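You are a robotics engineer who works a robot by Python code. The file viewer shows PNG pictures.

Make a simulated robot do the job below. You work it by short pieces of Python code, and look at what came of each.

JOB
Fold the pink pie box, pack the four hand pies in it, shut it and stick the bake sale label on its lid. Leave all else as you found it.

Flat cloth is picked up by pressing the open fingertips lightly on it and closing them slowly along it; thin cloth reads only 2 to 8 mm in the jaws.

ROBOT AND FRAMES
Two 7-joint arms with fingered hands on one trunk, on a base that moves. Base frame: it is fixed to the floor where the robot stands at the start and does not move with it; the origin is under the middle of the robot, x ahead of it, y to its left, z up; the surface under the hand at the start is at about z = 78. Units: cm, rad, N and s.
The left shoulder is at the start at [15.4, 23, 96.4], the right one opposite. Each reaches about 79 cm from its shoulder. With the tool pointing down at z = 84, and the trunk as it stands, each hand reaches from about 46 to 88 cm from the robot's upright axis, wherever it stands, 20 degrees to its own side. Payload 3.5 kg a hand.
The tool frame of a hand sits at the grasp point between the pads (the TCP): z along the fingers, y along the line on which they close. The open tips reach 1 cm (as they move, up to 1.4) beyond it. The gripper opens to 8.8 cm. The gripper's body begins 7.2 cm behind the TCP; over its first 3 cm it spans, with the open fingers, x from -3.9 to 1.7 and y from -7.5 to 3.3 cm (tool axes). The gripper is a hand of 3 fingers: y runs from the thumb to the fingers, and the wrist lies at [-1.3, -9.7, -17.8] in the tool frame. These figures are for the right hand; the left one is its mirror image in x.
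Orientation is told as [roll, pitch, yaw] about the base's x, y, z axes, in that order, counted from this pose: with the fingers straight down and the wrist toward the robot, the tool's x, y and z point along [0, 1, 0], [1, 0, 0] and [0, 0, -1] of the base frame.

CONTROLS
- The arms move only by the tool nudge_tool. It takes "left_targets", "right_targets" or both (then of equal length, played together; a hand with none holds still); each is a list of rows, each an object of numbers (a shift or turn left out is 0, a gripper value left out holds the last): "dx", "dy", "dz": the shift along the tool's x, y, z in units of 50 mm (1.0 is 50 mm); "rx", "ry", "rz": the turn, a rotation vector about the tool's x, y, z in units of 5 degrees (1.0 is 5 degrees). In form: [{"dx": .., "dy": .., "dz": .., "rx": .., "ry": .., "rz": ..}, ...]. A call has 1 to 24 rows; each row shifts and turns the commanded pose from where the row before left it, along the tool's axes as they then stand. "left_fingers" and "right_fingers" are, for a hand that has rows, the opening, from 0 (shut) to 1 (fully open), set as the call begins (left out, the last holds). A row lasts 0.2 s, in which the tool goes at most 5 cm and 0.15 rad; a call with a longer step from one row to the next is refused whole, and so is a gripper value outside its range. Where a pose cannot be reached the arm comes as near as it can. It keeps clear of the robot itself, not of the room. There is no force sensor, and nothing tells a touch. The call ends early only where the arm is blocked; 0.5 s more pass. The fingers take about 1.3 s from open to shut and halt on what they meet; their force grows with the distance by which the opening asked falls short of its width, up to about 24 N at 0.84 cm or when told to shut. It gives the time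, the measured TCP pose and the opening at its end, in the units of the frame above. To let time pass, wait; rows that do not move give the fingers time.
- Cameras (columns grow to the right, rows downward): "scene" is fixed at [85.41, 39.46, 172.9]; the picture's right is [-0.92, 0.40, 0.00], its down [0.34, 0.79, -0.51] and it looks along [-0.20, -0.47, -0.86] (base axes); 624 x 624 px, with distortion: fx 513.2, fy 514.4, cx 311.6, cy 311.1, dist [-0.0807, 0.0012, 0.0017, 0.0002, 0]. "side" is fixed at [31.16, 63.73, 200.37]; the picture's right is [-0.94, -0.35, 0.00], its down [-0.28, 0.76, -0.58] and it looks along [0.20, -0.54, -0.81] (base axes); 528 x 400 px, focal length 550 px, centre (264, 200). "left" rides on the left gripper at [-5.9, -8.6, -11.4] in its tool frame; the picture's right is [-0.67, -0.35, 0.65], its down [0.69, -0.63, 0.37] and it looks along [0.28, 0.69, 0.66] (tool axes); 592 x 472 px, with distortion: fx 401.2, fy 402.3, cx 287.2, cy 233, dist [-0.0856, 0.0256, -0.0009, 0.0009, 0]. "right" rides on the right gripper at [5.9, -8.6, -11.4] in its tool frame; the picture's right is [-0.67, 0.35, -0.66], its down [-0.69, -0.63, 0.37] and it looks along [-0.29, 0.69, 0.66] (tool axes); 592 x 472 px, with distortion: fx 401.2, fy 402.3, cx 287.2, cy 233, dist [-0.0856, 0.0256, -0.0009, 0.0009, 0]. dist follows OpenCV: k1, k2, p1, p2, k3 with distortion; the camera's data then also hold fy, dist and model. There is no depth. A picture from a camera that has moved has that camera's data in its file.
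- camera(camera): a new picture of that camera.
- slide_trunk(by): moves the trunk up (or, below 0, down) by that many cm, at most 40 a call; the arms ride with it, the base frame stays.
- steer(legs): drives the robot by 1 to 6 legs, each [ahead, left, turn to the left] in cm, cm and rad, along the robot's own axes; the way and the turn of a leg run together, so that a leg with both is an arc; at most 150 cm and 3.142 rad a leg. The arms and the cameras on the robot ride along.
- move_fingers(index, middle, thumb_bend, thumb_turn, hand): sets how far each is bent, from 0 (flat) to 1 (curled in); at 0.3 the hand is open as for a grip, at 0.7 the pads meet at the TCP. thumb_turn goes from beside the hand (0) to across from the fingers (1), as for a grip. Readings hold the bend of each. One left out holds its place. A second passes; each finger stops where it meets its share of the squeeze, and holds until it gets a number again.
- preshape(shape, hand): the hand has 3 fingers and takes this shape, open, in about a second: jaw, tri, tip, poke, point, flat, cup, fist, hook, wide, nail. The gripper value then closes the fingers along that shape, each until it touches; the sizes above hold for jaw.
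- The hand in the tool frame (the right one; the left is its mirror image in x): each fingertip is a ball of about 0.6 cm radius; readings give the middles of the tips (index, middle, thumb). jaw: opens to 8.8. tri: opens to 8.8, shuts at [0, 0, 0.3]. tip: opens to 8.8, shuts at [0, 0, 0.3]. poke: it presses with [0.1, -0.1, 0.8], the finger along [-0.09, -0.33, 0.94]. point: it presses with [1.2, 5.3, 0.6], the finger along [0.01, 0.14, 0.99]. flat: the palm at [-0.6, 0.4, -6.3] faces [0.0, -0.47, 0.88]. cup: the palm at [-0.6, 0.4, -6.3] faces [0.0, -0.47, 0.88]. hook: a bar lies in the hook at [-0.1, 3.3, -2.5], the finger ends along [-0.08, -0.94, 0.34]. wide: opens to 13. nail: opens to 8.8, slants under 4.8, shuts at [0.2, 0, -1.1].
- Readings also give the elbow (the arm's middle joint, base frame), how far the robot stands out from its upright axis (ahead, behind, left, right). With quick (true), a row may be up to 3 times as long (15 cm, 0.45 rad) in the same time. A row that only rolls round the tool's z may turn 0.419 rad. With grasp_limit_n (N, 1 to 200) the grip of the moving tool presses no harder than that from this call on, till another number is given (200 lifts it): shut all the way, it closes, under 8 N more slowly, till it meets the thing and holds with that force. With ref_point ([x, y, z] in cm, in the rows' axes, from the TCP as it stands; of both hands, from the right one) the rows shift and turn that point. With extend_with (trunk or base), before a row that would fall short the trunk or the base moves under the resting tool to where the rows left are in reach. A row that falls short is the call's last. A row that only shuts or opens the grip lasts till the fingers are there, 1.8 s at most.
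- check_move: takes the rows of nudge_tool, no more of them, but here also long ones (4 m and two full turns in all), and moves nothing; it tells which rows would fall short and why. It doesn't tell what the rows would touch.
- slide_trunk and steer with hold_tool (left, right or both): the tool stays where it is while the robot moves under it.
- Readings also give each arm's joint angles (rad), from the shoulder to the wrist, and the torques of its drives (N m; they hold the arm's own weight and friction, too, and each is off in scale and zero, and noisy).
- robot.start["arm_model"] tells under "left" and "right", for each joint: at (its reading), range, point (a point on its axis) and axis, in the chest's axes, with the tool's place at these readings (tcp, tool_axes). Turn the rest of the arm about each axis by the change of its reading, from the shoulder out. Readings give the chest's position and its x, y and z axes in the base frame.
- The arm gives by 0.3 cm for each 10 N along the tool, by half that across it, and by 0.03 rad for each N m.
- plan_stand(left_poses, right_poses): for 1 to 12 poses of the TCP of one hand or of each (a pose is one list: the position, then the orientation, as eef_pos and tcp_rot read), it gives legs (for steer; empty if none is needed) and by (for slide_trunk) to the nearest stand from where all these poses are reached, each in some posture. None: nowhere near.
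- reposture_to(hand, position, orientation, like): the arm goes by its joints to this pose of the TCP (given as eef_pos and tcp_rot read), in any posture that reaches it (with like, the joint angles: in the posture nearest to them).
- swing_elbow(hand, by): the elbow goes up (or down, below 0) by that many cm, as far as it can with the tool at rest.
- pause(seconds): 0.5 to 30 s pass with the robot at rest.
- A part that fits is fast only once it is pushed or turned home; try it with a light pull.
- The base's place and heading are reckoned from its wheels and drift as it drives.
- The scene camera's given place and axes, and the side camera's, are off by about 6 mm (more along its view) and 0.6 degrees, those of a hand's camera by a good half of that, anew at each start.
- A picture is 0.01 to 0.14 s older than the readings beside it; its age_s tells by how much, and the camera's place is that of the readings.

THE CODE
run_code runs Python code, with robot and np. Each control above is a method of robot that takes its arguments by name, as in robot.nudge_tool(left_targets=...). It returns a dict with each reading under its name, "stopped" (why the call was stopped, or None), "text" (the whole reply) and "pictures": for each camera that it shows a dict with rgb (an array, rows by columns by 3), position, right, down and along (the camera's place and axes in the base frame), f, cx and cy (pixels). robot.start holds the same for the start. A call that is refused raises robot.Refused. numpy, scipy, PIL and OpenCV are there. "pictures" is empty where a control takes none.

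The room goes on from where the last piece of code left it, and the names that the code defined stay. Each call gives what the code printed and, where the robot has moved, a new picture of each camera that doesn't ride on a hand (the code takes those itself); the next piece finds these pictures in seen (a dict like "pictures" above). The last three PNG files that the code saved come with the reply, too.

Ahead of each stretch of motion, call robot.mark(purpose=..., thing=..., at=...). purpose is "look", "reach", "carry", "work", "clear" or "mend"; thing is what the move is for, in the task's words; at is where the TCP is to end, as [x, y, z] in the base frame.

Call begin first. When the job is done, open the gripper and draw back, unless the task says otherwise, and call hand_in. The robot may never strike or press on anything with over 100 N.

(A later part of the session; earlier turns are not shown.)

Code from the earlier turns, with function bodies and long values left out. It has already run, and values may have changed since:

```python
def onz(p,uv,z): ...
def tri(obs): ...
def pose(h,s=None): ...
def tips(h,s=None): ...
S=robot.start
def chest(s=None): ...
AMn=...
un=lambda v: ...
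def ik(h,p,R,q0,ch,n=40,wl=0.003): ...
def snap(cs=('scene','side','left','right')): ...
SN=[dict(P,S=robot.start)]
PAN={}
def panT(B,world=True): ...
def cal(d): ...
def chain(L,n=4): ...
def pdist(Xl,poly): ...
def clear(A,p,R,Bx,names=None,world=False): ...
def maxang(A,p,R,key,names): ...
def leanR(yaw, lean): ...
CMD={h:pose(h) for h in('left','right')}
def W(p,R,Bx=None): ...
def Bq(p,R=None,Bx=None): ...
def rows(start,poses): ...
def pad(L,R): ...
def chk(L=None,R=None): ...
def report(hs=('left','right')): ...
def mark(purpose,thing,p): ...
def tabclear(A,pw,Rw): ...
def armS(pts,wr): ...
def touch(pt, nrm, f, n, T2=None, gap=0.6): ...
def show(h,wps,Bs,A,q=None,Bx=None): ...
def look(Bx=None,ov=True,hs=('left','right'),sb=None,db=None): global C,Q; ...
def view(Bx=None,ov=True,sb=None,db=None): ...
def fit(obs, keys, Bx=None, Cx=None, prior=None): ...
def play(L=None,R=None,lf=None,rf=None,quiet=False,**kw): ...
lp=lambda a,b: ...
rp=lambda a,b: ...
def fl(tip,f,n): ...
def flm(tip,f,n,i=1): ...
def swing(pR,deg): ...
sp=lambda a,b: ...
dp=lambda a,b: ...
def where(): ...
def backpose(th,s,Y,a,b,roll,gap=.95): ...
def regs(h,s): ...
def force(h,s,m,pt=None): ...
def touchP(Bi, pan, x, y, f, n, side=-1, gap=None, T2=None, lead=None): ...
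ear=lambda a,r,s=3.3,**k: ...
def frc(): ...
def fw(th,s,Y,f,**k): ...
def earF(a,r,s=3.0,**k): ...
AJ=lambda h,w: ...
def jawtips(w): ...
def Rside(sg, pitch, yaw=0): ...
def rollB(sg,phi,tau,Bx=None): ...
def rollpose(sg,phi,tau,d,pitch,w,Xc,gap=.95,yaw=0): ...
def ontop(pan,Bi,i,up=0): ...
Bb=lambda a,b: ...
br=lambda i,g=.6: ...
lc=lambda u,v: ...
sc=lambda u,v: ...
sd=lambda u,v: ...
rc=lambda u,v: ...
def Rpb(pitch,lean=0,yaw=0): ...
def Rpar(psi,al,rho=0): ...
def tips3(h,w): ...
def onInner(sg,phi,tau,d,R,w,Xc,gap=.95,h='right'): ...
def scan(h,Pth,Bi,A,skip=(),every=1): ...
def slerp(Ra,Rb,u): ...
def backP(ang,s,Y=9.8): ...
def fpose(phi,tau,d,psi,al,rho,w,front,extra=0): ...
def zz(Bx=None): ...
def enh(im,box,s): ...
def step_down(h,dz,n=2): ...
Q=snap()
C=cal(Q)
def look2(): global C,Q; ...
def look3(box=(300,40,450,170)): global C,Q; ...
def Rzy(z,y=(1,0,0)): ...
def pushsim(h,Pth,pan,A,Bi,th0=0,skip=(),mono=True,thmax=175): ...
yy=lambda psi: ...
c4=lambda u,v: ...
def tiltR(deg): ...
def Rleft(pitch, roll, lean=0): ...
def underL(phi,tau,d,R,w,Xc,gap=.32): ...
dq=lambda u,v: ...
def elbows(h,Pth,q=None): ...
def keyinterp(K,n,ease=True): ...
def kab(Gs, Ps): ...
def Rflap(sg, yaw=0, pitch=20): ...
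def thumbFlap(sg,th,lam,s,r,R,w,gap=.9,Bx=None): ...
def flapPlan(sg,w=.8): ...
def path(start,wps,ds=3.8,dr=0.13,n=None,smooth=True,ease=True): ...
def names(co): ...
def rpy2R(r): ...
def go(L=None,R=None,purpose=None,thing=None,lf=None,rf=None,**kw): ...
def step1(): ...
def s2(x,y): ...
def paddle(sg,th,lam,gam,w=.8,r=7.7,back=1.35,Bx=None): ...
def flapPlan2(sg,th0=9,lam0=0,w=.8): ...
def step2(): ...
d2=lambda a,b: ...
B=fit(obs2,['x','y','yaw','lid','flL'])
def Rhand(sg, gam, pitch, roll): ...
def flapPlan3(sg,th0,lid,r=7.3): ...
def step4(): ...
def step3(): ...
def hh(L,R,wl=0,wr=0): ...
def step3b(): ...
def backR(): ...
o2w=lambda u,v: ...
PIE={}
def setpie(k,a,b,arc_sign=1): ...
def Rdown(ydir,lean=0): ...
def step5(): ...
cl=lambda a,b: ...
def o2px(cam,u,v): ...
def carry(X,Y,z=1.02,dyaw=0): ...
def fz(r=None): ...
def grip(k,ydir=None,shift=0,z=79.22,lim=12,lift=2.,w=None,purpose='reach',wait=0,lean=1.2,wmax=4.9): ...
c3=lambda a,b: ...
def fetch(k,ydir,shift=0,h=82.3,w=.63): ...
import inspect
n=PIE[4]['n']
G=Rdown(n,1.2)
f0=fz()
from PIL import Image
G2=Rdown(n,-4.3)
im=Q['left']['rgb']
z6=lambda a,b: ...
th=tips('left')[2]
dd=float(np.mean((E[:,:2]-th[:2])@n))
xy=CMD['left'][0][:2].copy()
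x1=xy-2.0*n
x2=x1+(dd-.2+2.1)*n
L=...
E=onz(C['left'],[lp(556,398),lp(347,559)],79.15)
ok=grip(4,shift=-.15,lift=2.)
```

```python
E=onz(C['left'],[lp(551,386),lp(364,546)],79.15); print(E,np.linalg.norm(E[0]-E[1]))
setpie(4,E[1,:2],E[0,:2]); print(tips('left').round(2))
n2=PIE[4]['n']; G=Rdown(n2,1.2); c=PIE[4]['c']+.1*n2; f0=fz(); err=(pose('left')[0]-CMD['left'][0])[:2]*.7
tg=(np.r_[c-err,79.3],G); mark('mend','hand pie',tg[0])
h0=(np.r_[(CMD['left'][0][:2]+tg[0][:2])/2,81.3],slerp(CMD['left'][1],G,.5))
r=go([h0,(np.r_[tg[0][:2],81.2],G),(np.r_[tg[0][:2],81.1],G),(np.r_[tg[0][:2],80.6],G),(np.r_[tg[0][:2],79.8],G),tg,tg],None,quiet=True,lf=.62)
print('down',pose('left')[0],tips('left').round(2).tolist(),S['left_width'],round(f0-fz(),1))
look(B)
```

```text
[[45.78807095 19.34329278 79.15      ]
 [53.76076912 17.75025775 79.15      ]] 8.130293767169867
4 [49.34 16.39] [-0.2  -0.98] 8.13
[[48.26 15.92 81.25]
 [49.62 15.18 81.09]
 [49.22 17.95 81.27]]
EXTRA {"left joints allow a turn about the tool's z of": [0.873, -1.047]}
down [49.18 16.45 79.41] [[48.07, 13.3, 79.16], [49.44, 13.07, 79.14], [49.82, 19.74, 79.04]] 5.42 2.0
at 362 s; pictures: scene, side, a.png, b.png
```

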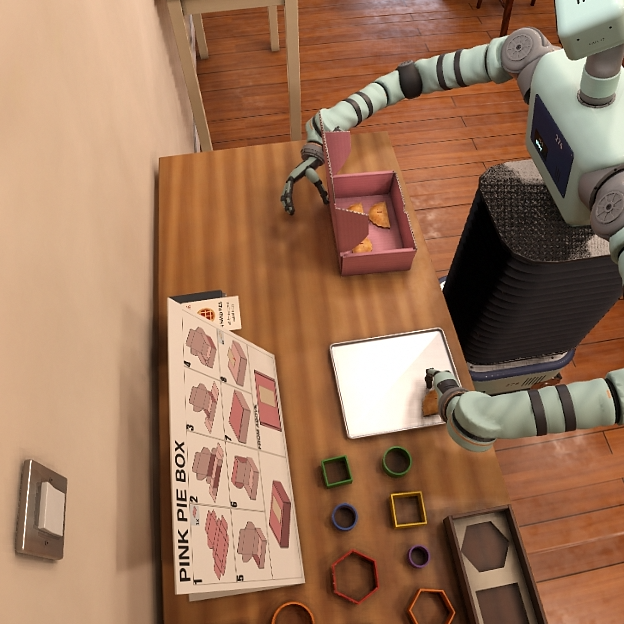

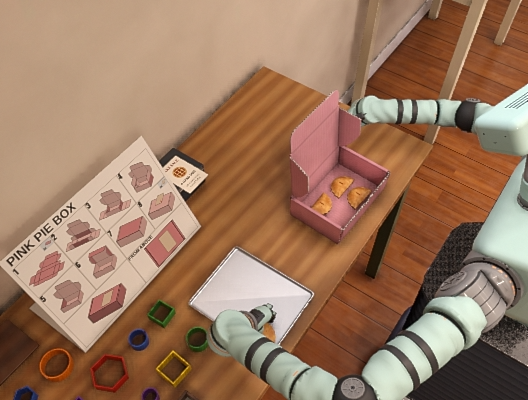

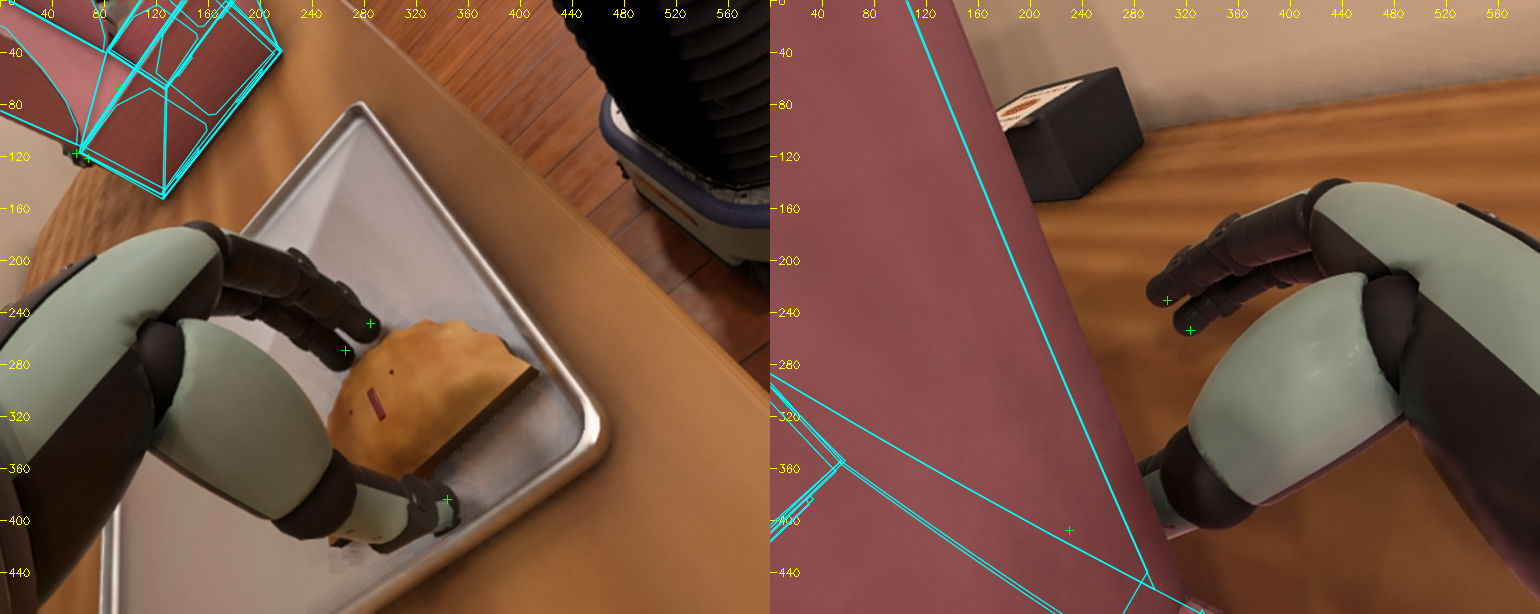

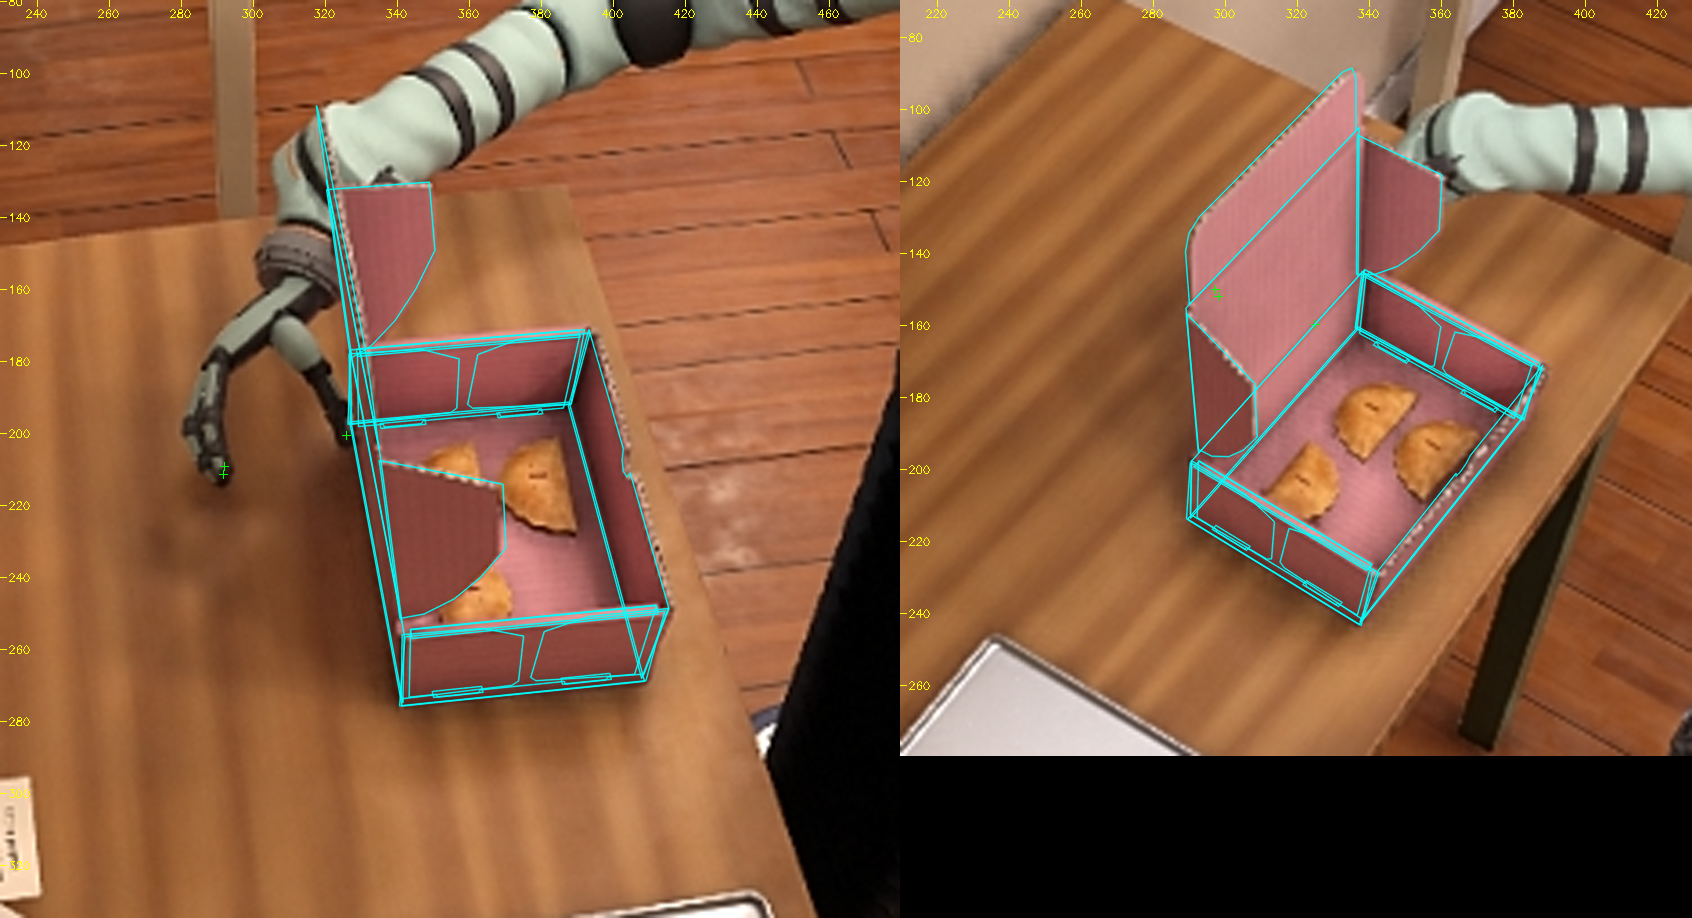

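```python
G=Rdown(n2,.4); tg=(tg[0].copy(),G)
mark('reach','hand pie',tg[0])
r=play([tg],None,lf=0,grasp_limit_n=12,quiet=True)
print('shut',pose('left')[0],tips('left').round(2).tolist(),S['left_width'],round(f0-fz(),1))
if S['left_width']>4.15:
    r=play([tg,tg,tg],None,quiet=True); print('shut2',pose('left')[0],tips('left').round(2).tolist(),S['left_width'],round(f0-fz(),1))
if S['left_width']<4.15:
    mark('carry','hand pie',tg[0]+[0,0,2])
    r=play([(tg[0]+[0,0,h_],G) for h_ in (.5,1.2,2)],None,quiet=True); print('up',pose('left')[0],S['left_width'])
look(B)
```

```text
EXTRA {"left joints allow a turn about the tool's z of": [0.873, -1.047]}
shut [49.2  16.33 79.28] [[48.15, 13.72, 78.92], [49.55, 13.63, 79.02], [49.8, 19.26, 78.93]] 4.47 3.0
EXTRA {"left joints allow a turn about the tool's z of": [0.873, -1.047]}
shut2 [49.19 16.34 79.28] [[48.19, 14.05, 79.03], [49.63, 13.91, 79.05], [49.74, 19.15, 79.09]] 3.81 2.4
EXTRA {"left joints allow a turn about the tool's z of": [0.698, -1.047]}
up [49.29 16.31 81.36] 3.82
at 364 s; pictures: scene, side, a.png, b.png
```

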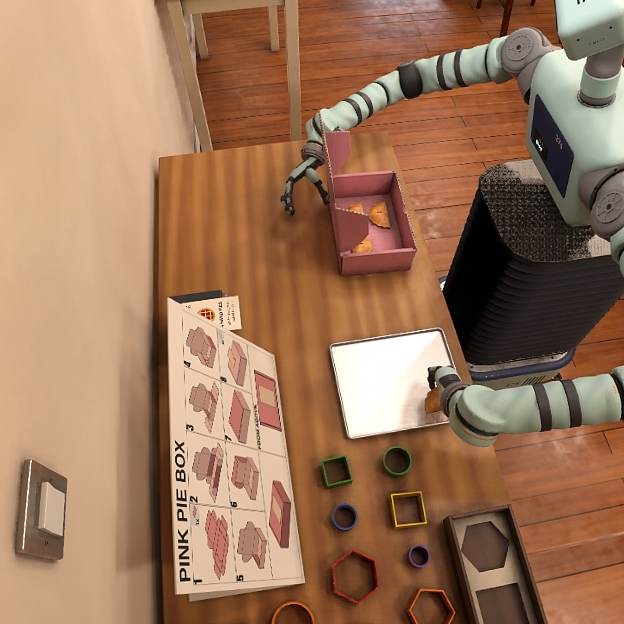

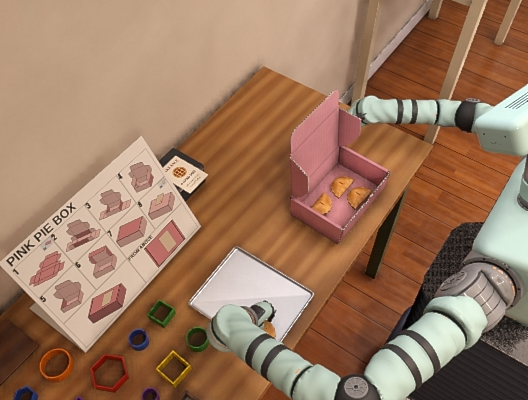

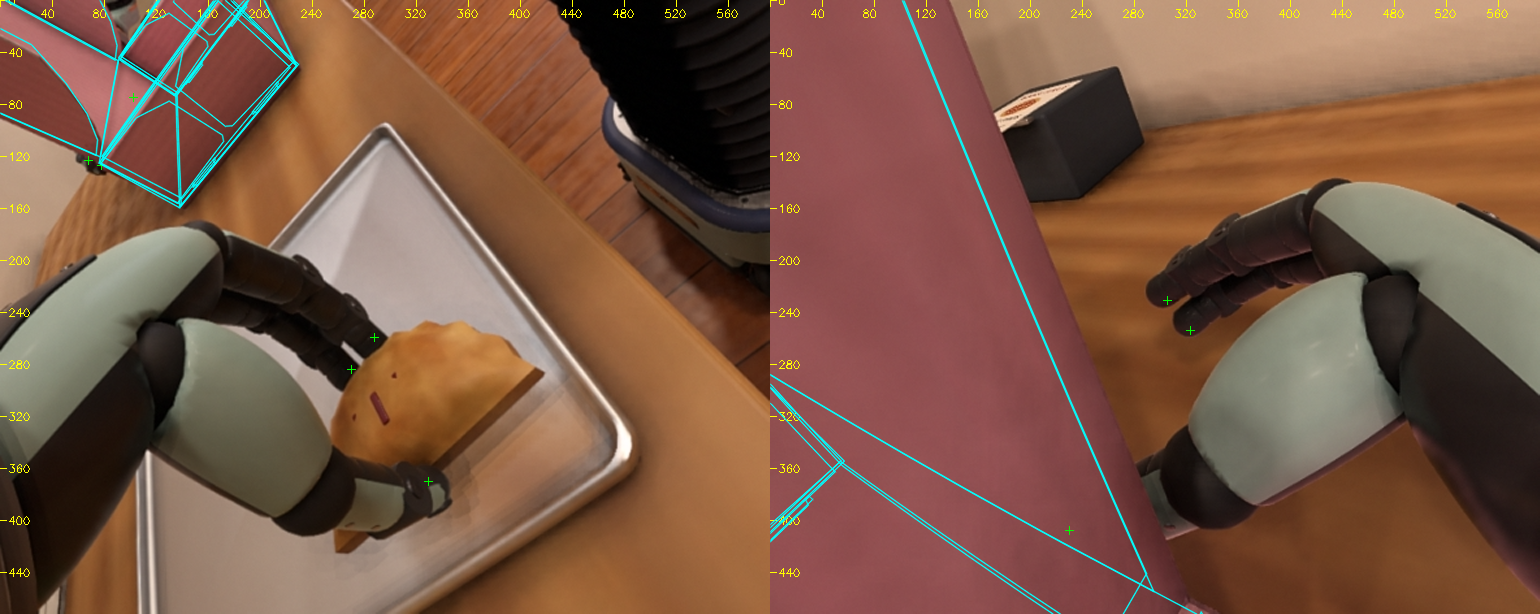

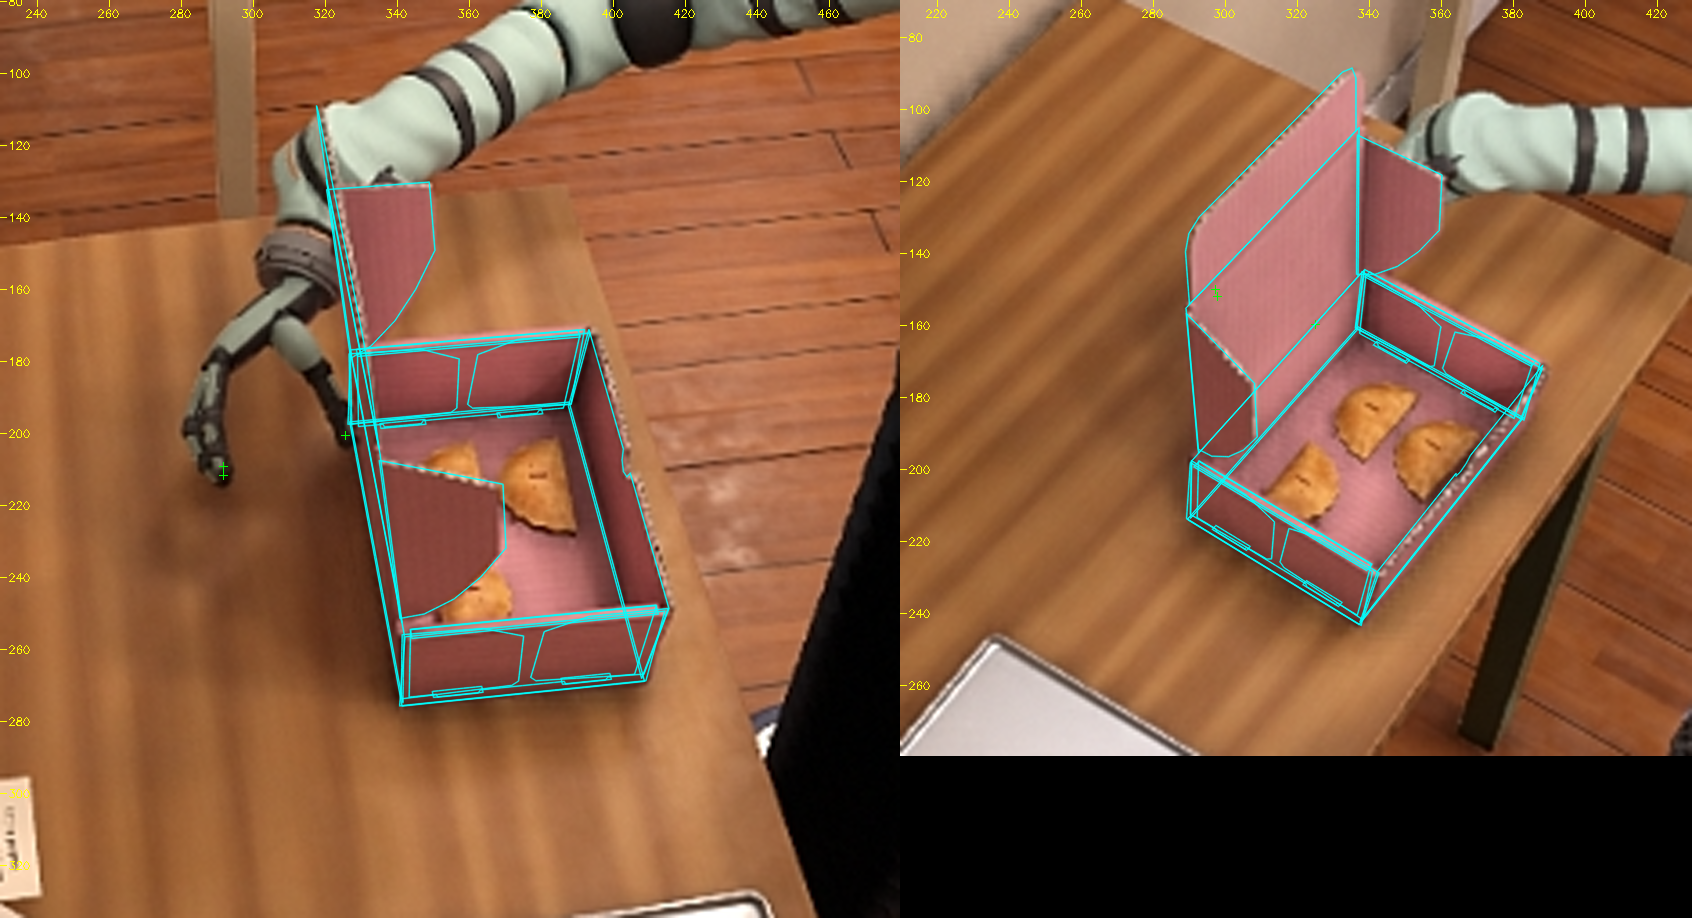

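```python
L=carry(-3.4,4.7)
f0=fz()
r=go(L,None,'carry','hand pie',quiet=True)
print(Bq(pose('left')[0]).round(2),Bq(tips('left')).round(2).tolist(),S['left_width'],round(f0-fz(),1))
look(B)
```

```text
min clear (0.51, 'front') n 19
EXTRA {"left joints allow a turn about the tool's z of": [5.585, -0.524]}
[-3.58  4.87  1.03] [[-1.17, 4.42, 0.83], [-1.3, 5.86, 0.57], [-6.3, 5.0, 0.84]] 3.77 3.1
at 369 s; pictures: scene, side, a.png, b.png
```

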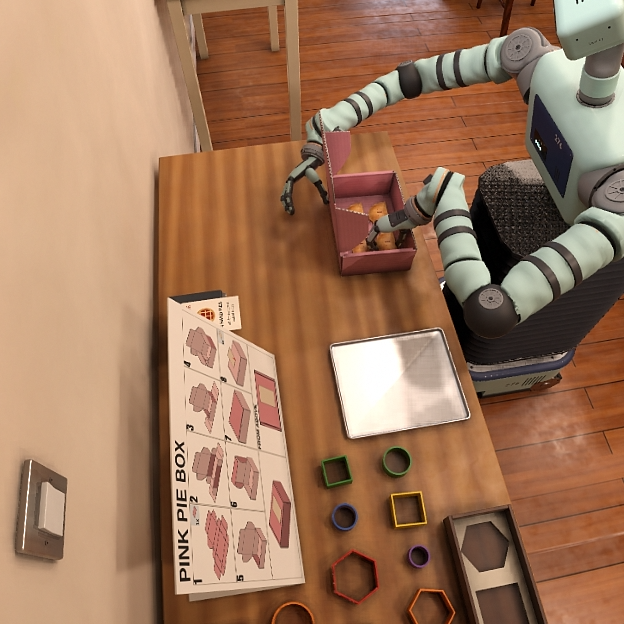

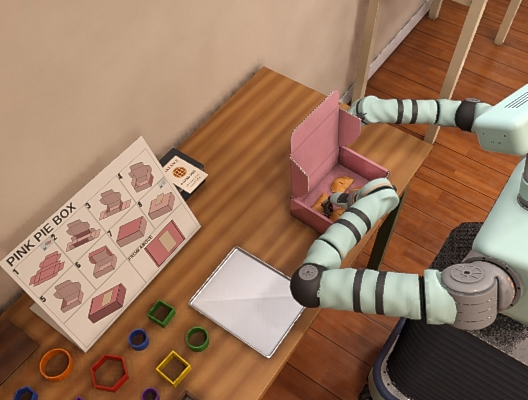

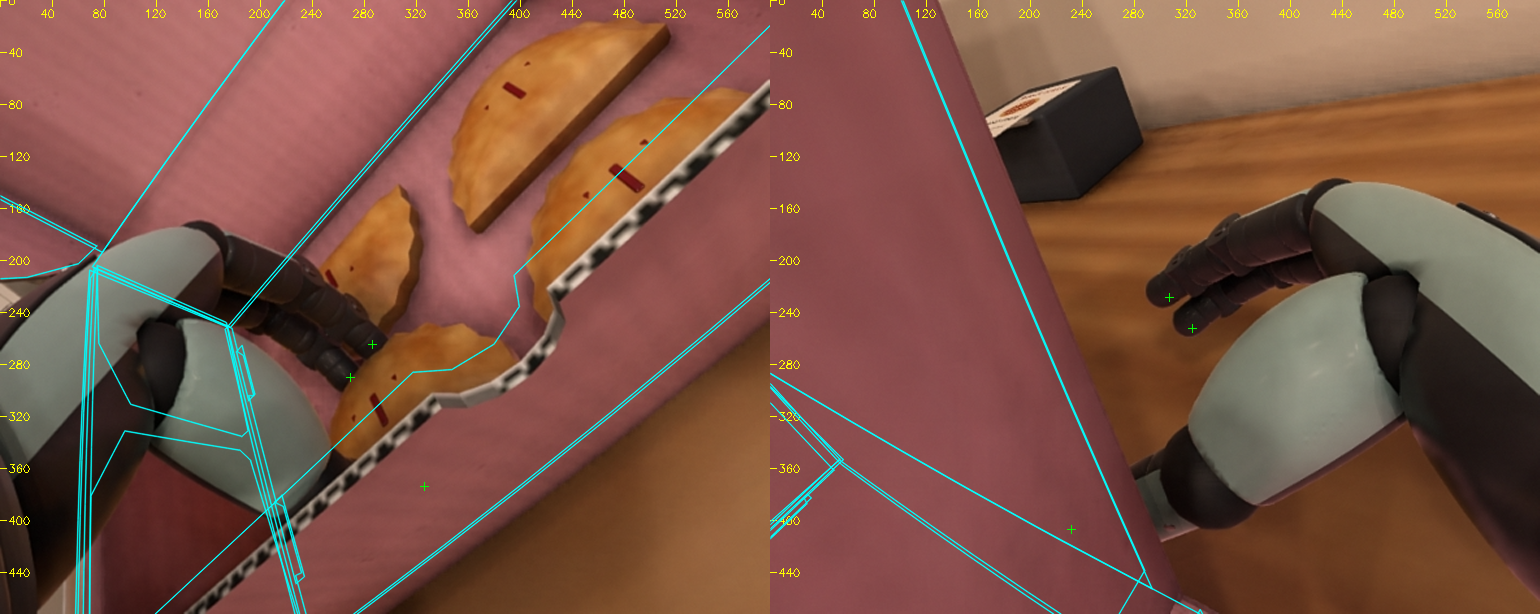

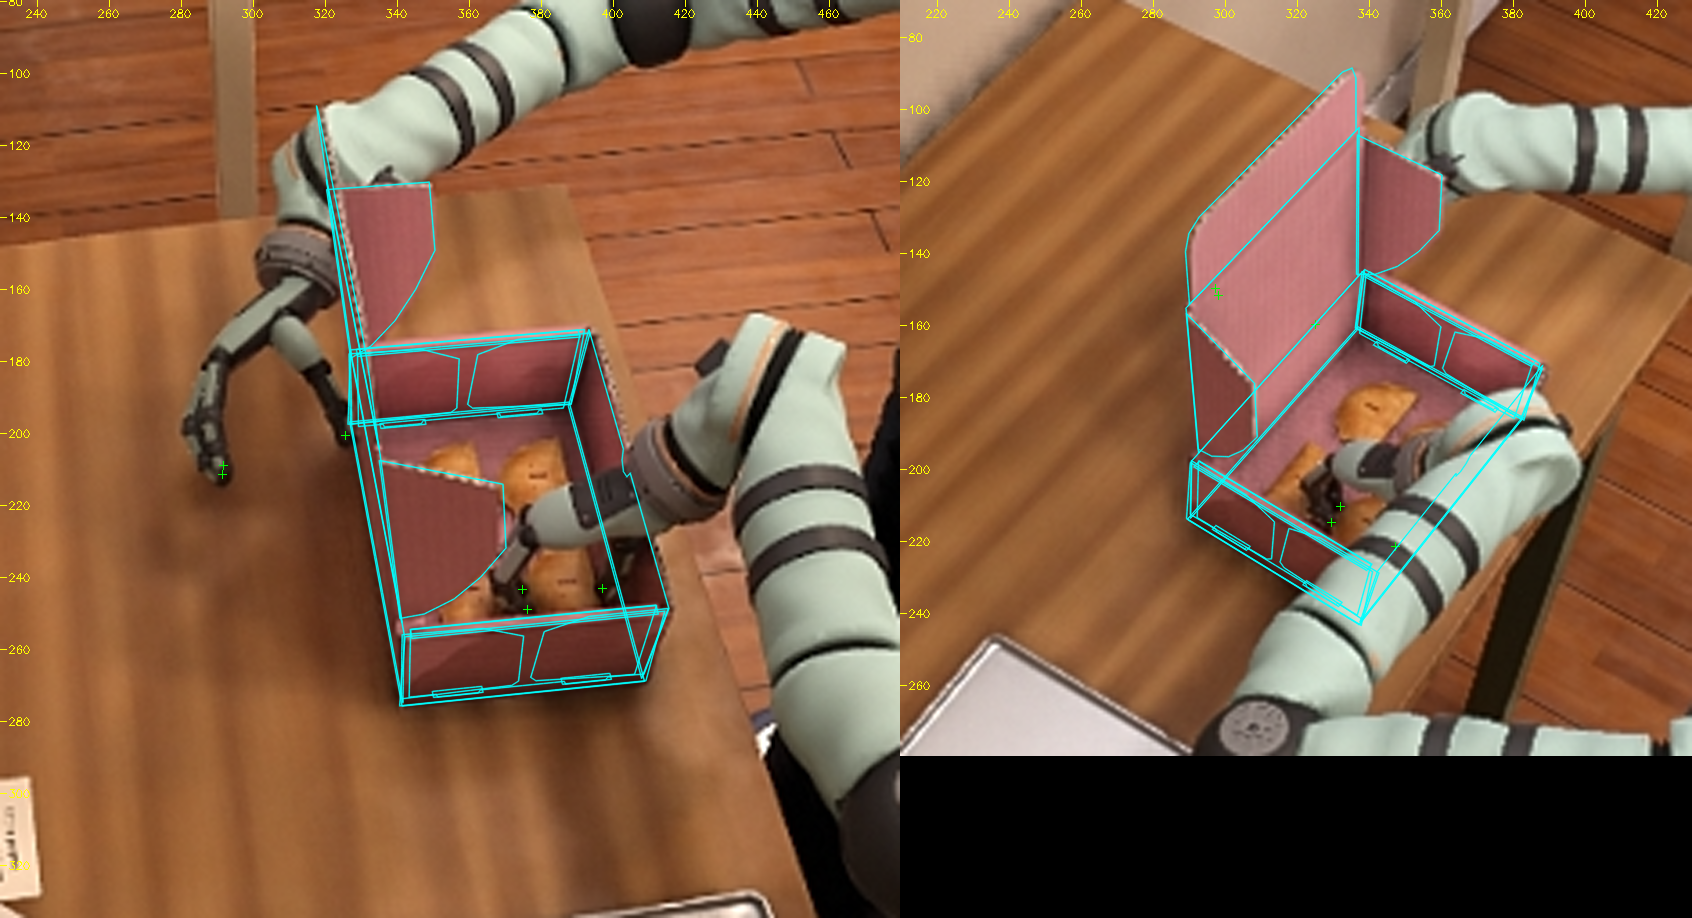

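```python
print({k:(v if k in('lid','tuck','flL','front','back') else '') for k,v in PAN.items()})
report()
print([ (j['range']) for j in robot.start['arm_model']['left']['joints']] if 'joints' in robot.start['arm_model']['left'] else robot.start['arm_model']['left'].keys())
```

```text
{'base': '', 'front': ('base', (-7.62, 0, -0.1), (0, 1, 0), [(-7.62, -11.5), (-7.62, 11.5), (-14.78, 11.5), (-14.78, 1), (-14.1, 0.7), (-13.8, 0), (-14.1, -0.7), (-14.78, -1), (-14.78, -11.5)]), 'back': ('base', (7.62, 0, -0.1), (0, -1, 0), [(7.62, -11.5), (14.7, -11.5), (14.7, 11.5), (7.62, 11.5)]), 'lid': ('back', (14.7, 0, -0.1), (0, -1, 0), [(14.7, -10.65), (29.6, -10.65), (29.6, 10.65), (14.7, 10.65)]), 'tuck': ('lid', (29.6, 0, -0.1), (0, -1, 0), [(29.6, -10.25), (34.4, -10.2), (35.6, -9.7), (36.1, -8.5), (36.1, 8.5), (35.6, 9.7), (34.4, 10.2), (29.6, 10.25)]), 'eFL': '', 'eBL': '', 'flL': ('lid', (0, 10.65, -0.1), (1, 0, 0), [(15, 10.65), (15.4, 12.1), (16.8, 13.9), (18.8, 15.5), (21.4, 17), (26.8, 17), (28.95, 10.65)]), 'oL': '', 'sL': '', 'iL': '', 'slot0L': '', 'slot1L': '', 'eFR': '', 'eBR': '', 'flR': '', 'oR': '', 'sR': '', 'iR': '', 'slot0R': '', 'slot1R': ''}
left tcp(box) [-3.58  4.87  1.03] err [-0.18  0.37  0.01] rot [ 0.1 -0.1 -0.2] w 3.77 bend [0.53, 0.54, 0.53, 1.0] 
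   tips [[-1.17, 4.42, 0.83], [-1.3, 5.86, 0.57], [-6.3, 5.0, 0.84]] 
   q [1.4, 0.757, -1.265, 2.164, 1.285, -1.986, 2.285] tau [16.32, 2.97, 7.66, 0.58, -0.17, -0.11, 0.0] elbow [-14.  35.  20.]
right tcp(box) [12.86 -5.9   4.5 ] err [ 0.02 -0.08  0.22] rot [-0.1 -0.1  0. ] w 7.0 bend [0.38, 0.38, 0.39, 0.98] 
   tips [[16.82, -4.61, 4.84], [16.86, -5.09, 3.51], [8.71, -6.59, 4.45]] 
   q [0.998, 0.77, -0.696, 1.393, 2.037, -0.66, 0.543] tau [13.33, 5.85, 5.47, 3.05, 0.22, 0.34, -0.05] elbow [-18. -39.  12.]
dict_keys(['at', 'range', 'point', 'axis', 'slides', 'tcp', 'tool_axes'])
at 369 s; pictures: none, as the robot has not moved
```

```python
print(AMn['left']['rg'].round(2).tolist())
def Rt(p,g=0):
    p=np.radians(p); g=np.radians(g); z=np.array([np.cos(p),0,-np.sin(p)]); y=np.array([np.sin(p),0,np.cos(p)])
    z=z*np.cos(g)-np.array([0,1,0])*np.sin(g); return np.c_[np.cross(y,z),y,z]
def lidof(al,Bx=None): return 180-al-(Bx or B)['back']
def tkp(al,tau,t,Y,off,Bx=None):
    T=panT(dict(Bx or B,lid=lidof(al,Bx),tuck=tau),False)['tuck']; return (T@[29.6+t,Y,off,1])[:3]
for g in (0,15,30):
    print('gamma',g); q=np.array(S['left_joint angles'])
    for al,tau,pt,t,off in [(97,0,80,4.7,-.17),(100,30,70,4.7,-.17),(103,60,55,4.7,-.17),(105,95,35,4.7,-.17),(85,105,35,4.3,-.9),(60,107,35,4,-.9),(40,107,38,3.7,-.9),(20,107,40,3.4,-.9)]:
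        R=Rt(pt,g); p=tkp(al,tau,t,-5,off)-R[:,2]*.3; pw,Rw=W(p,R)
        q,e1,e2,pts=ik('left',pw,Rw,q,chest(),n=80)
        print(al,tau,p.round(1),'err',round(e1,2),round(e2,2),q.round(2),'elbow',Bq(pts[3]).round(0),'wrist',Bq(pts[5]).round(0))
```

```text
[[-1.15, 2.97], [-0.4, 2.57], [-2.57, 2.57], [0.03, 2.51], [-2.86, 2.86], [-2.86, 2.86], [-3.0, 3.0]]
gamma 0
97 0 [10.3 -5.  26.7] err 0.0 0.0 [ 1.95  0.48 -1.02  1.43  1.55 -2.    1.88] elbow [-11.  22.  34.] wrist [-2. -4. 43.]
100 30 [ 8.8 -5.  26.4] err 0.0 0.0 [ 1.93  0.53 -1.09  1.64  1.41 -2.01  2.04] elbow [-11.  24.  34.] wrist [-6. -4. 40.]
103 60 [ 7.7 -5.  25. ] err 0.0 0.0 [ 1.87  0.54 -1.19  1.85  1.14 -2.1   2.24] elbow [-10.  25.  31.] wrist [-10.  -4.  34.]
105 95 [ 6.9 -5.  22.4] err 0.0 0.0 [ 1.71  0.49 -1.32  1.95  0.68 -2.23  2.38] elbow [-10.  25.  26.] wrist [-13.  -4.  25.]
85 105 [ 2.  -5.  21.3] err 0.0 0.0 [ 1.49  0.39 -1.18  2.08  0.58 -2.42  2.28] elbow [-11.  24.  19.] wrist [-18.  -4.  24.]
60 107 [-3.1 -5.  17.7] err 0.0 0.0 [ 1.25  0.26 -1.18  2.17  0.34 -2.5   2.15] elbow [-15.  22.  11.] wrist [-23.  -4.  20.]
40 107 [-6.  -5.  13.6] err 0.0 0.0 [ 1.08  0.2  -1.22  2.19  0.16 -2.45  2.05] elbow [-19.  22.   6.] wrist [-26.  -4.  17.]
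20 107 [-7.3 -5.   8.9] err 0.0 0.0 [ 0.95  0.2  -1.28  2.15  0.01 -2.35  2.03] elbow [-22.  23.   3.] wrist [-27.  -4.  13.]
gamma 15
97 0 [10.3 -4.9 26.7] err 0.0 0.0 [ 1.83  0.58 -0.93  1.56  1.46 -1.78  1.88] elbow [-10.  26.  31.] wrist [-2.  1. 42.]
100 30 [ 8.8 -4.9 26.4] err 0.0 0.0 [ 1.78  0.62 -0.96  1.76  1.27 -1.79  2.  ] elbow [-11.  28.  30.] wrist [-6.  1. 39.]
103 60 [ 7.7 -4.9 25. ] err 0.0 0.0 [ 1.68  0.62 -1.03  1.95  0.91 -1.81  2.11] elbow [-11.  29.  27.] wrist [-10.   1.  33.]
105 95 [ 6.9 -4.9 22.4] err 0.0 0.0 [ 1.56  0.61 -1.21  2.05  0.37 -1.81  2.22] elbow [-11.  30.  23.] wrist [-12.   1.  24.]
85 105 [ 2.  -4.9 21.3] err 0.0 0.0 [ 1.43  0.54 -1.16  2.19  0.35 -2.    2.18] elbow [-12.  29.  18.] wrist [-17.   1.  23.]
60 107 [-3.1 -4.9 17.7] err 0.0 0.0 [ 1.25  0.44 -1.2   2.29  0.21 -2.13  2.15] elbow [-15.  28.  12.] wrist [-22.   1.  19.]
40 107 [-6.  -4.9 13.6] err 0.0 0.0 [ 1.11  0.39 -1.25  2.32  0.1  -2.14  2.12] elbow [-17.  27.   8.] wrist [-25.   1.  16.]
20 107 [-7.3 -4.9  8.9] err 0.0 0.0 [ 1.01  0.39 -1.33  2.27 -0.03 -2.08  2.14] elbow [-20.  28.   6.] wrist [-26.   1.  12.]
gamma 30
97 0 [10.3 -4.8 26.7] err 0.0 0.0 [ 1.69  0.66 -0.84  1.67  1.35 -1.53  1.86] elbow [-11.  30.  28.] wrist [-2.  5. 40.]
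100 30 [ 8.8 -4.8 26.3] err 0.0 0.0 [ 1.62  0.68 -0.84  1.84  1.13 -1.52  1.94] elbow [-11.  31.  26.] wrist [-5.  5. 37.]
103 60 [ 7.7 -4.8 25. ] err 0.0 0.0 [ 1.49  0.67 -0.89  2.01  0.73 -1.48  1.98] elbow [-12.  32.  22.] wrist [-9.  5. 32.]
105 95 [ 6.9 -4.8 22.4] err 0.0 0.0 [ 1.34  0.67 -1.03  2.08  0.1  -1.34  2.05] elbow [-14.  33.  18.] wrist [-11.   5.  23.]
85 105 [ 2.  -4.8 21.2] err 0.0 0.0 [ 1.24  0.63 -1.02  2.23  0.09 -1.5   2.02] elbow [-15.  33.  14.] wrist [-16.   5.  22.]
60 107 [-3.1 -4.8 17.6] err 0.0 0.0 [ 1.09  0.57 -1.09  2.35 -0.04 -1.6   2.01] elbow [-18.  32.  10.] wrist [-21.   5.  18.]
40 107 [-5.9 -4.8 13.6] err 0.0 0.0 [ 0.97  0.54 -1.16  2.37 -0.14 -1.62  2.02] elbow [-20.  32.   7.] wrist [-24.   5.  15.]
20 107 [-7.3 -4.8  8.9] err 0.0 0.0 [ 0.88  0.54 -1.24  2.32 -0.28 -1.56  2.06] elbow [-23.  33.   5.] wrist [-25.   5.  11.]
at 369 s; pictures: none, as the robot has not moved
```

```python
B['front']=84
p,R=Bq(*CMD['left'])
rel=[W(p+[.1,0,-.05],R),W(p+[.2,0,-.05],R),W(p+[.2,0,0],R)]
R80=Rt(80); pre=tkp(97,0,8.6,-5,-.17)-R80[:,2]*.3
wl=[(p+[.25,0,2.5],R),(np.array([-2.6,3.8,10]),R),(np.array([-1.2,0,21.5]),slerp(R,R80,.5)),(np.array([3.2,-3.5,30.6]),R80),(np.array([8.,-4.9,31.6]),R80),(pre,R80)]
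L=path(rel[-1],[W(*x) for x in wl],ds=3.9)
scan('left',L,B,AJ('left',.58),skip=('base',))
print(chk(rel+L)['text'][:80] if False else '')
```

```text
0 [-3.2  4.5  3.2] [('front', (0.85, 32)), ('sL', (5.0, 15))] tab 2.54 ik 0.0 [ 1.5  0.8 -1.2  2.2  1.4 -2.   2.3]
1 [-2.9  4.3  6.8] [('front', (1.5, 34)), ('iL', (5.28, 23))] tab 6.17 ik 0.0 [ 1.6  0.8 -1.2  2.2  1.5 -2.   2.3]
2 [-2.6  3.7 10.4] [('front', (3.44, 35)), ('lid', (6.0, 15))] tab 9.77 ik 0.0 [ 1.7  0.8 -1.2  2.2  1.6 -2.   2.3]
3 [-2.2  2.8 13.9] [('lid', (6.2, 15)), ('front', (6.58, 35))] tab 13.3 ik 0.0 [ 1.8  0.8 -1.2  2.1  1.7 -2.   2.3]
4 [-1.8  1.6 17.4] [('lid', (6.32, 15)), ('tuck', (6.45, 15))] tab 16.64 ik 0.0 [ 1.9  0.8 -1.2  2.1  1.7 -2.   2.3]
5 [-1.3  0.3 20.7] [('tuck', (6.36, 15)), ('lid', (6.42, 18))] tab 19.92 ik 0.0 [ 2.   0.8 -1.3  2.   1.8 -2.   2.3]
6 [-0.6 -0.9 24.1] [('tuck', (6.16, 19)), ('lid', (6.78, 22))] tab 23.19 ik 0.0 [ 2.1  0.8 -1.3  2.   1.9 -2.   2.3]
7 [ 0.6 -1.9 27.4] [('tuck', (5.39, 19)), ('lid', (7.5, 23))] tab 26.37 ik 0.0 [ 2.2  0.7 -1.3  1.9  1.9 -2.   2.2]
8 [ 2.6 -3.2 30.2] [('tuck', (4.51, 23)), ('lid', (8.79, 23))] tab 29.1 ik 0.0 [ 2.2  0.7 -1.3  1.7  1.9 -2.   2.1]
9 [ 5.7 -4.4 31.4] [('tuck', (3.05, 23)), ('lid', (9.18, 23))] tab 30.26 ik 0.0 [ 2.2  0.6 -1.2  1.6  1.8 -1.9  2. ]
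10 [ 9.3 -5.  31.3] [('tuck', (3.19, 23)), ('lid', (8.8, 35))] tab 30.22 ik 0.0 [ 2.2  0.6 -1.2  1.4  1.7 -1.9  1.9]
11 [10.7 -5.  30.6] [('tuck', (2.58, 35)), ('lid', (7.64, 35))] tab 29.48 ik 0.0 [ 2.2  0.5 -1.2  1.3  1.7 -1.8  1.8]
at 369 s; pictures: none, as the robot has not moved
```

```python
mark('clear','hand pie',rel[-1][0])
r=go(rel,None,lf=.58,quiet=True); print(S['left_width'],Bq(tips('left')).round(2).tolist())
r=go(L,None,'reach','lid tuck of the pie box',quiet=True); report(('left',))
look(B)
```

```text
EXTRA {"left joints allow a turn about the tool's z of": [5.585, -0.524]}
5.14 [[-0.2, 4.32, 0.77], [-0.11, 5.65, 0.76], [-6.62, 4.83, 0.85]]
EXTRA {"left joints allow a turn about the tool's z of": [1.745, -0.873]}
left tcp(box) [10.71 -4.66 30.65] err [-0.04  0.34  0.06] rot [ 0.1  0.1 -0.1] w 5.07 bend [0.47, 0.47, 0.47, 1.0] 
   tips [[13.92, -5.14, 30.84], [13.84, -3.76, 30.76], [7.61, -4.56, 29.82]] 
   q [2.016, 0.483, -0.967, 1.36, 1.614, -2.056, 1.838] tau [20.44, 5.57, 7.52, -0.26, -0.14, -0.06, 0.05] elbow [-11.  22.  36.]
at 374 s; pictures: scene, side, a.png, b.png
```

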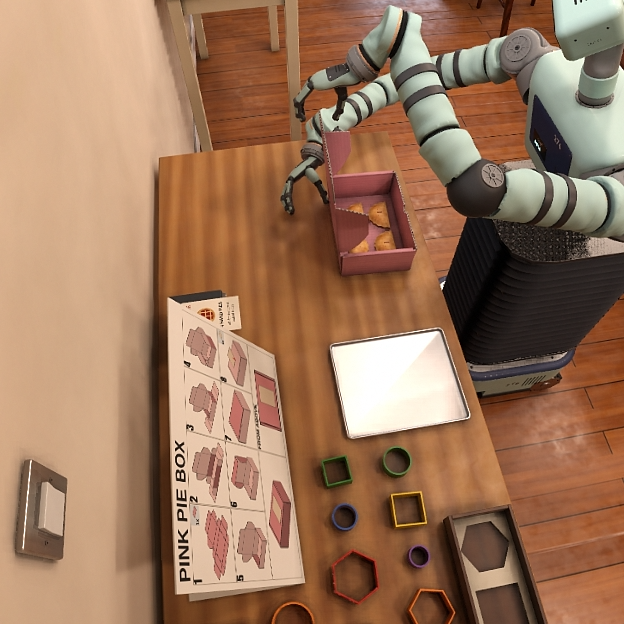

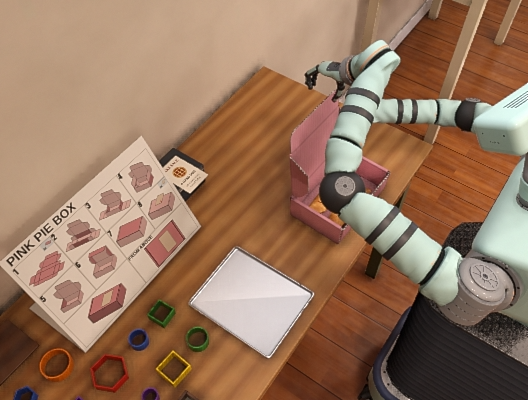

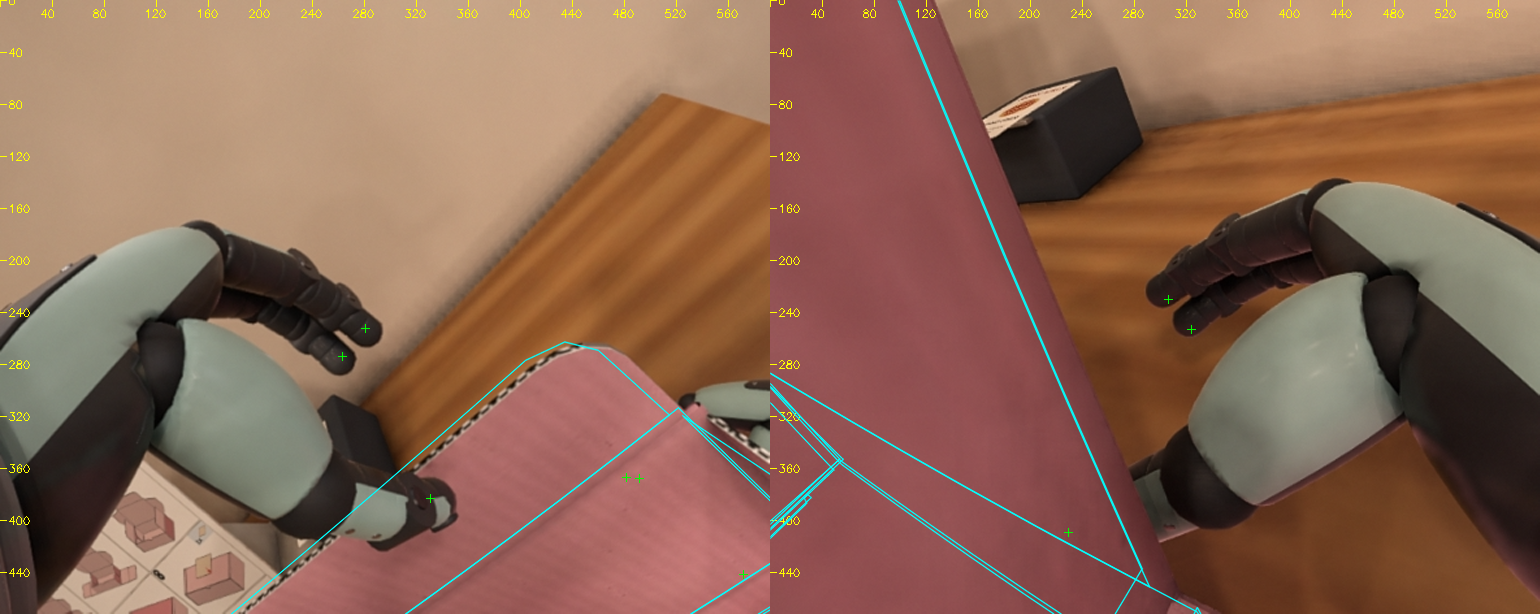

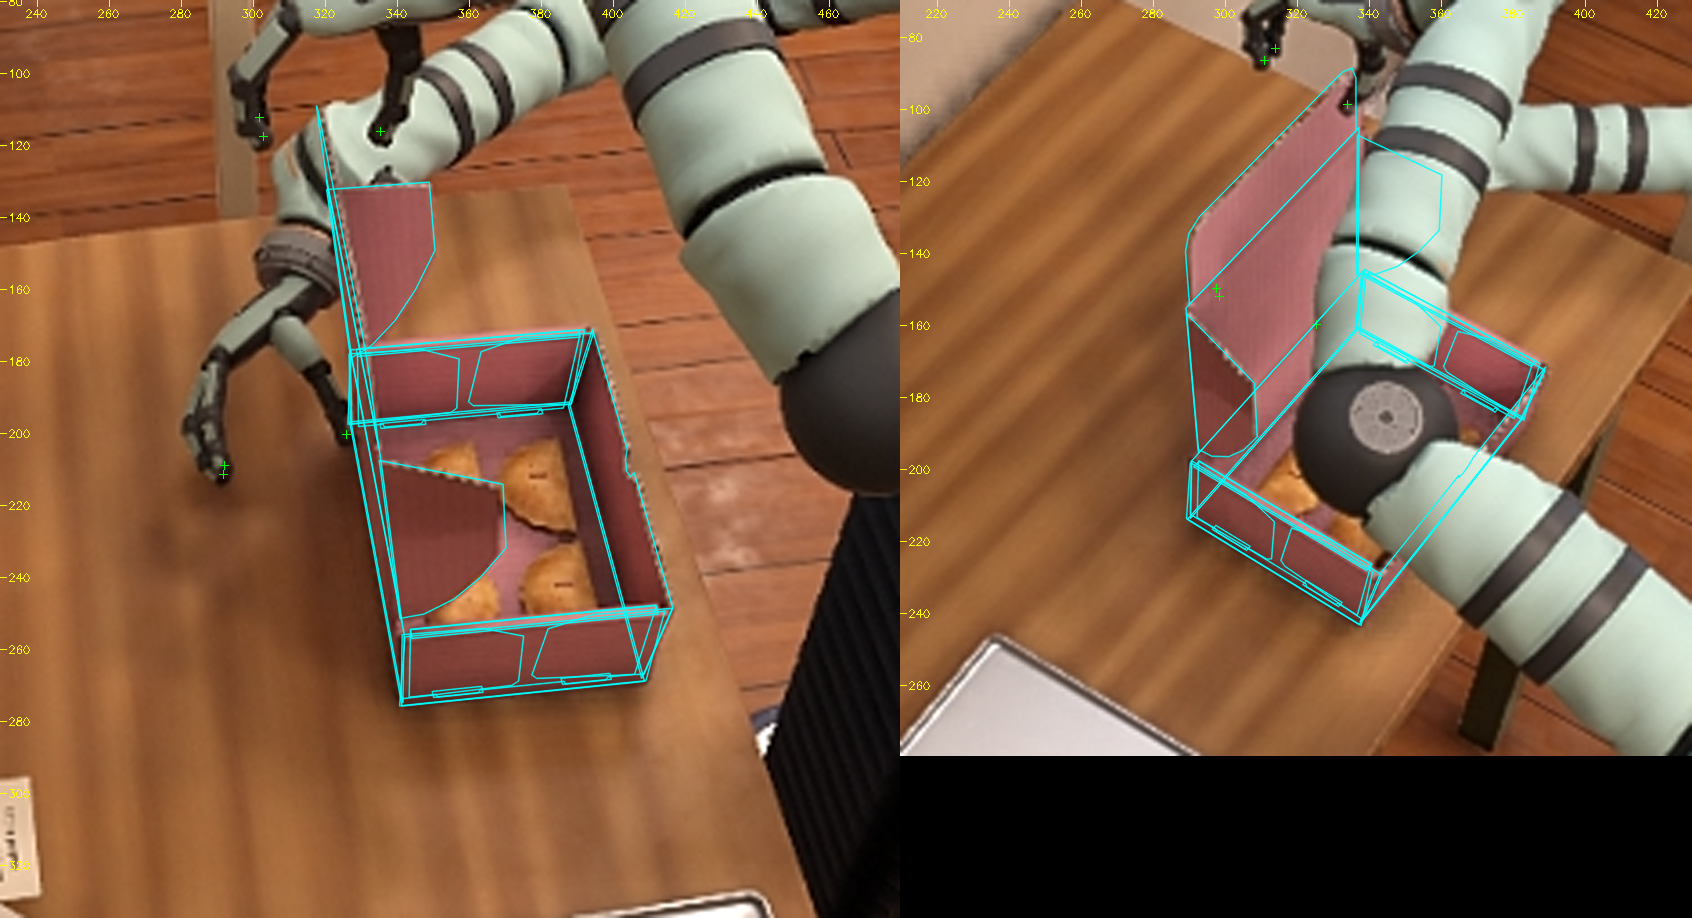

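```python
YT=-5.3; B['lid']=-4
def pin(al,tau,pt,t=4.7,Y=None):
    R=Rt(pt); return W(tkp(al,tau,t,YT if Y is None else Y,-.17)-R[:,2]*.3,R)
g0=pin(96,0,78)
L=path(CMD['left'],[g0],ds=1.6)
r=go(L,None,'reach','lid tuck of the pie box',lf=.3,quiet=True)
r=play([g0],None,lf=0,grasp_limit_n=14,quiet=True); print(S['left_width'])
f0=fz()
L=[pin(96,3,73),pin(97,8,68),pin(98,15,64),pin(99,24,60),pin(100,33,57)]
r=go(L,None,'work','lid tuck of the pie box',quiet=True); report(('left',)); print(f0-fz())
B.update(lid=lidof(100),tuck=33); look(B)
```

```text
EXTRA {"left joints allow a turn about the tool's z of": [2.094, -1.047]}
EXTRA {"left joints allow a turn about the tool's z of": [2.094, -1.047]}
0.16
EXTRA {"left joints allow a turn about the tool's z of": [3.316, -0.524]}
left tcp(box) [ 8.38 -5.05 26.62] err [-0.14  0.25  0.37] rot [ 0.  -0.1 -0. ] w 0.22 bend [0.7, 0.7, 0.68, 1.0] 
   tips [[8.94, -5.43, 26.7], [9.08, -4.23, 26.6], [8.03, -4.98, 26.31]] 
   q [1.878, 0.546, -1.121, 1.808, 1.189, -2.089, 2.169] tau [13.25, 1.79, 4.31, -0.63, 0.97, 0.41, -0.13] elbow [-10.  25.  32.]
13.873316760216529
at 378 s; pictures: scene, side, a.png, b.png
```

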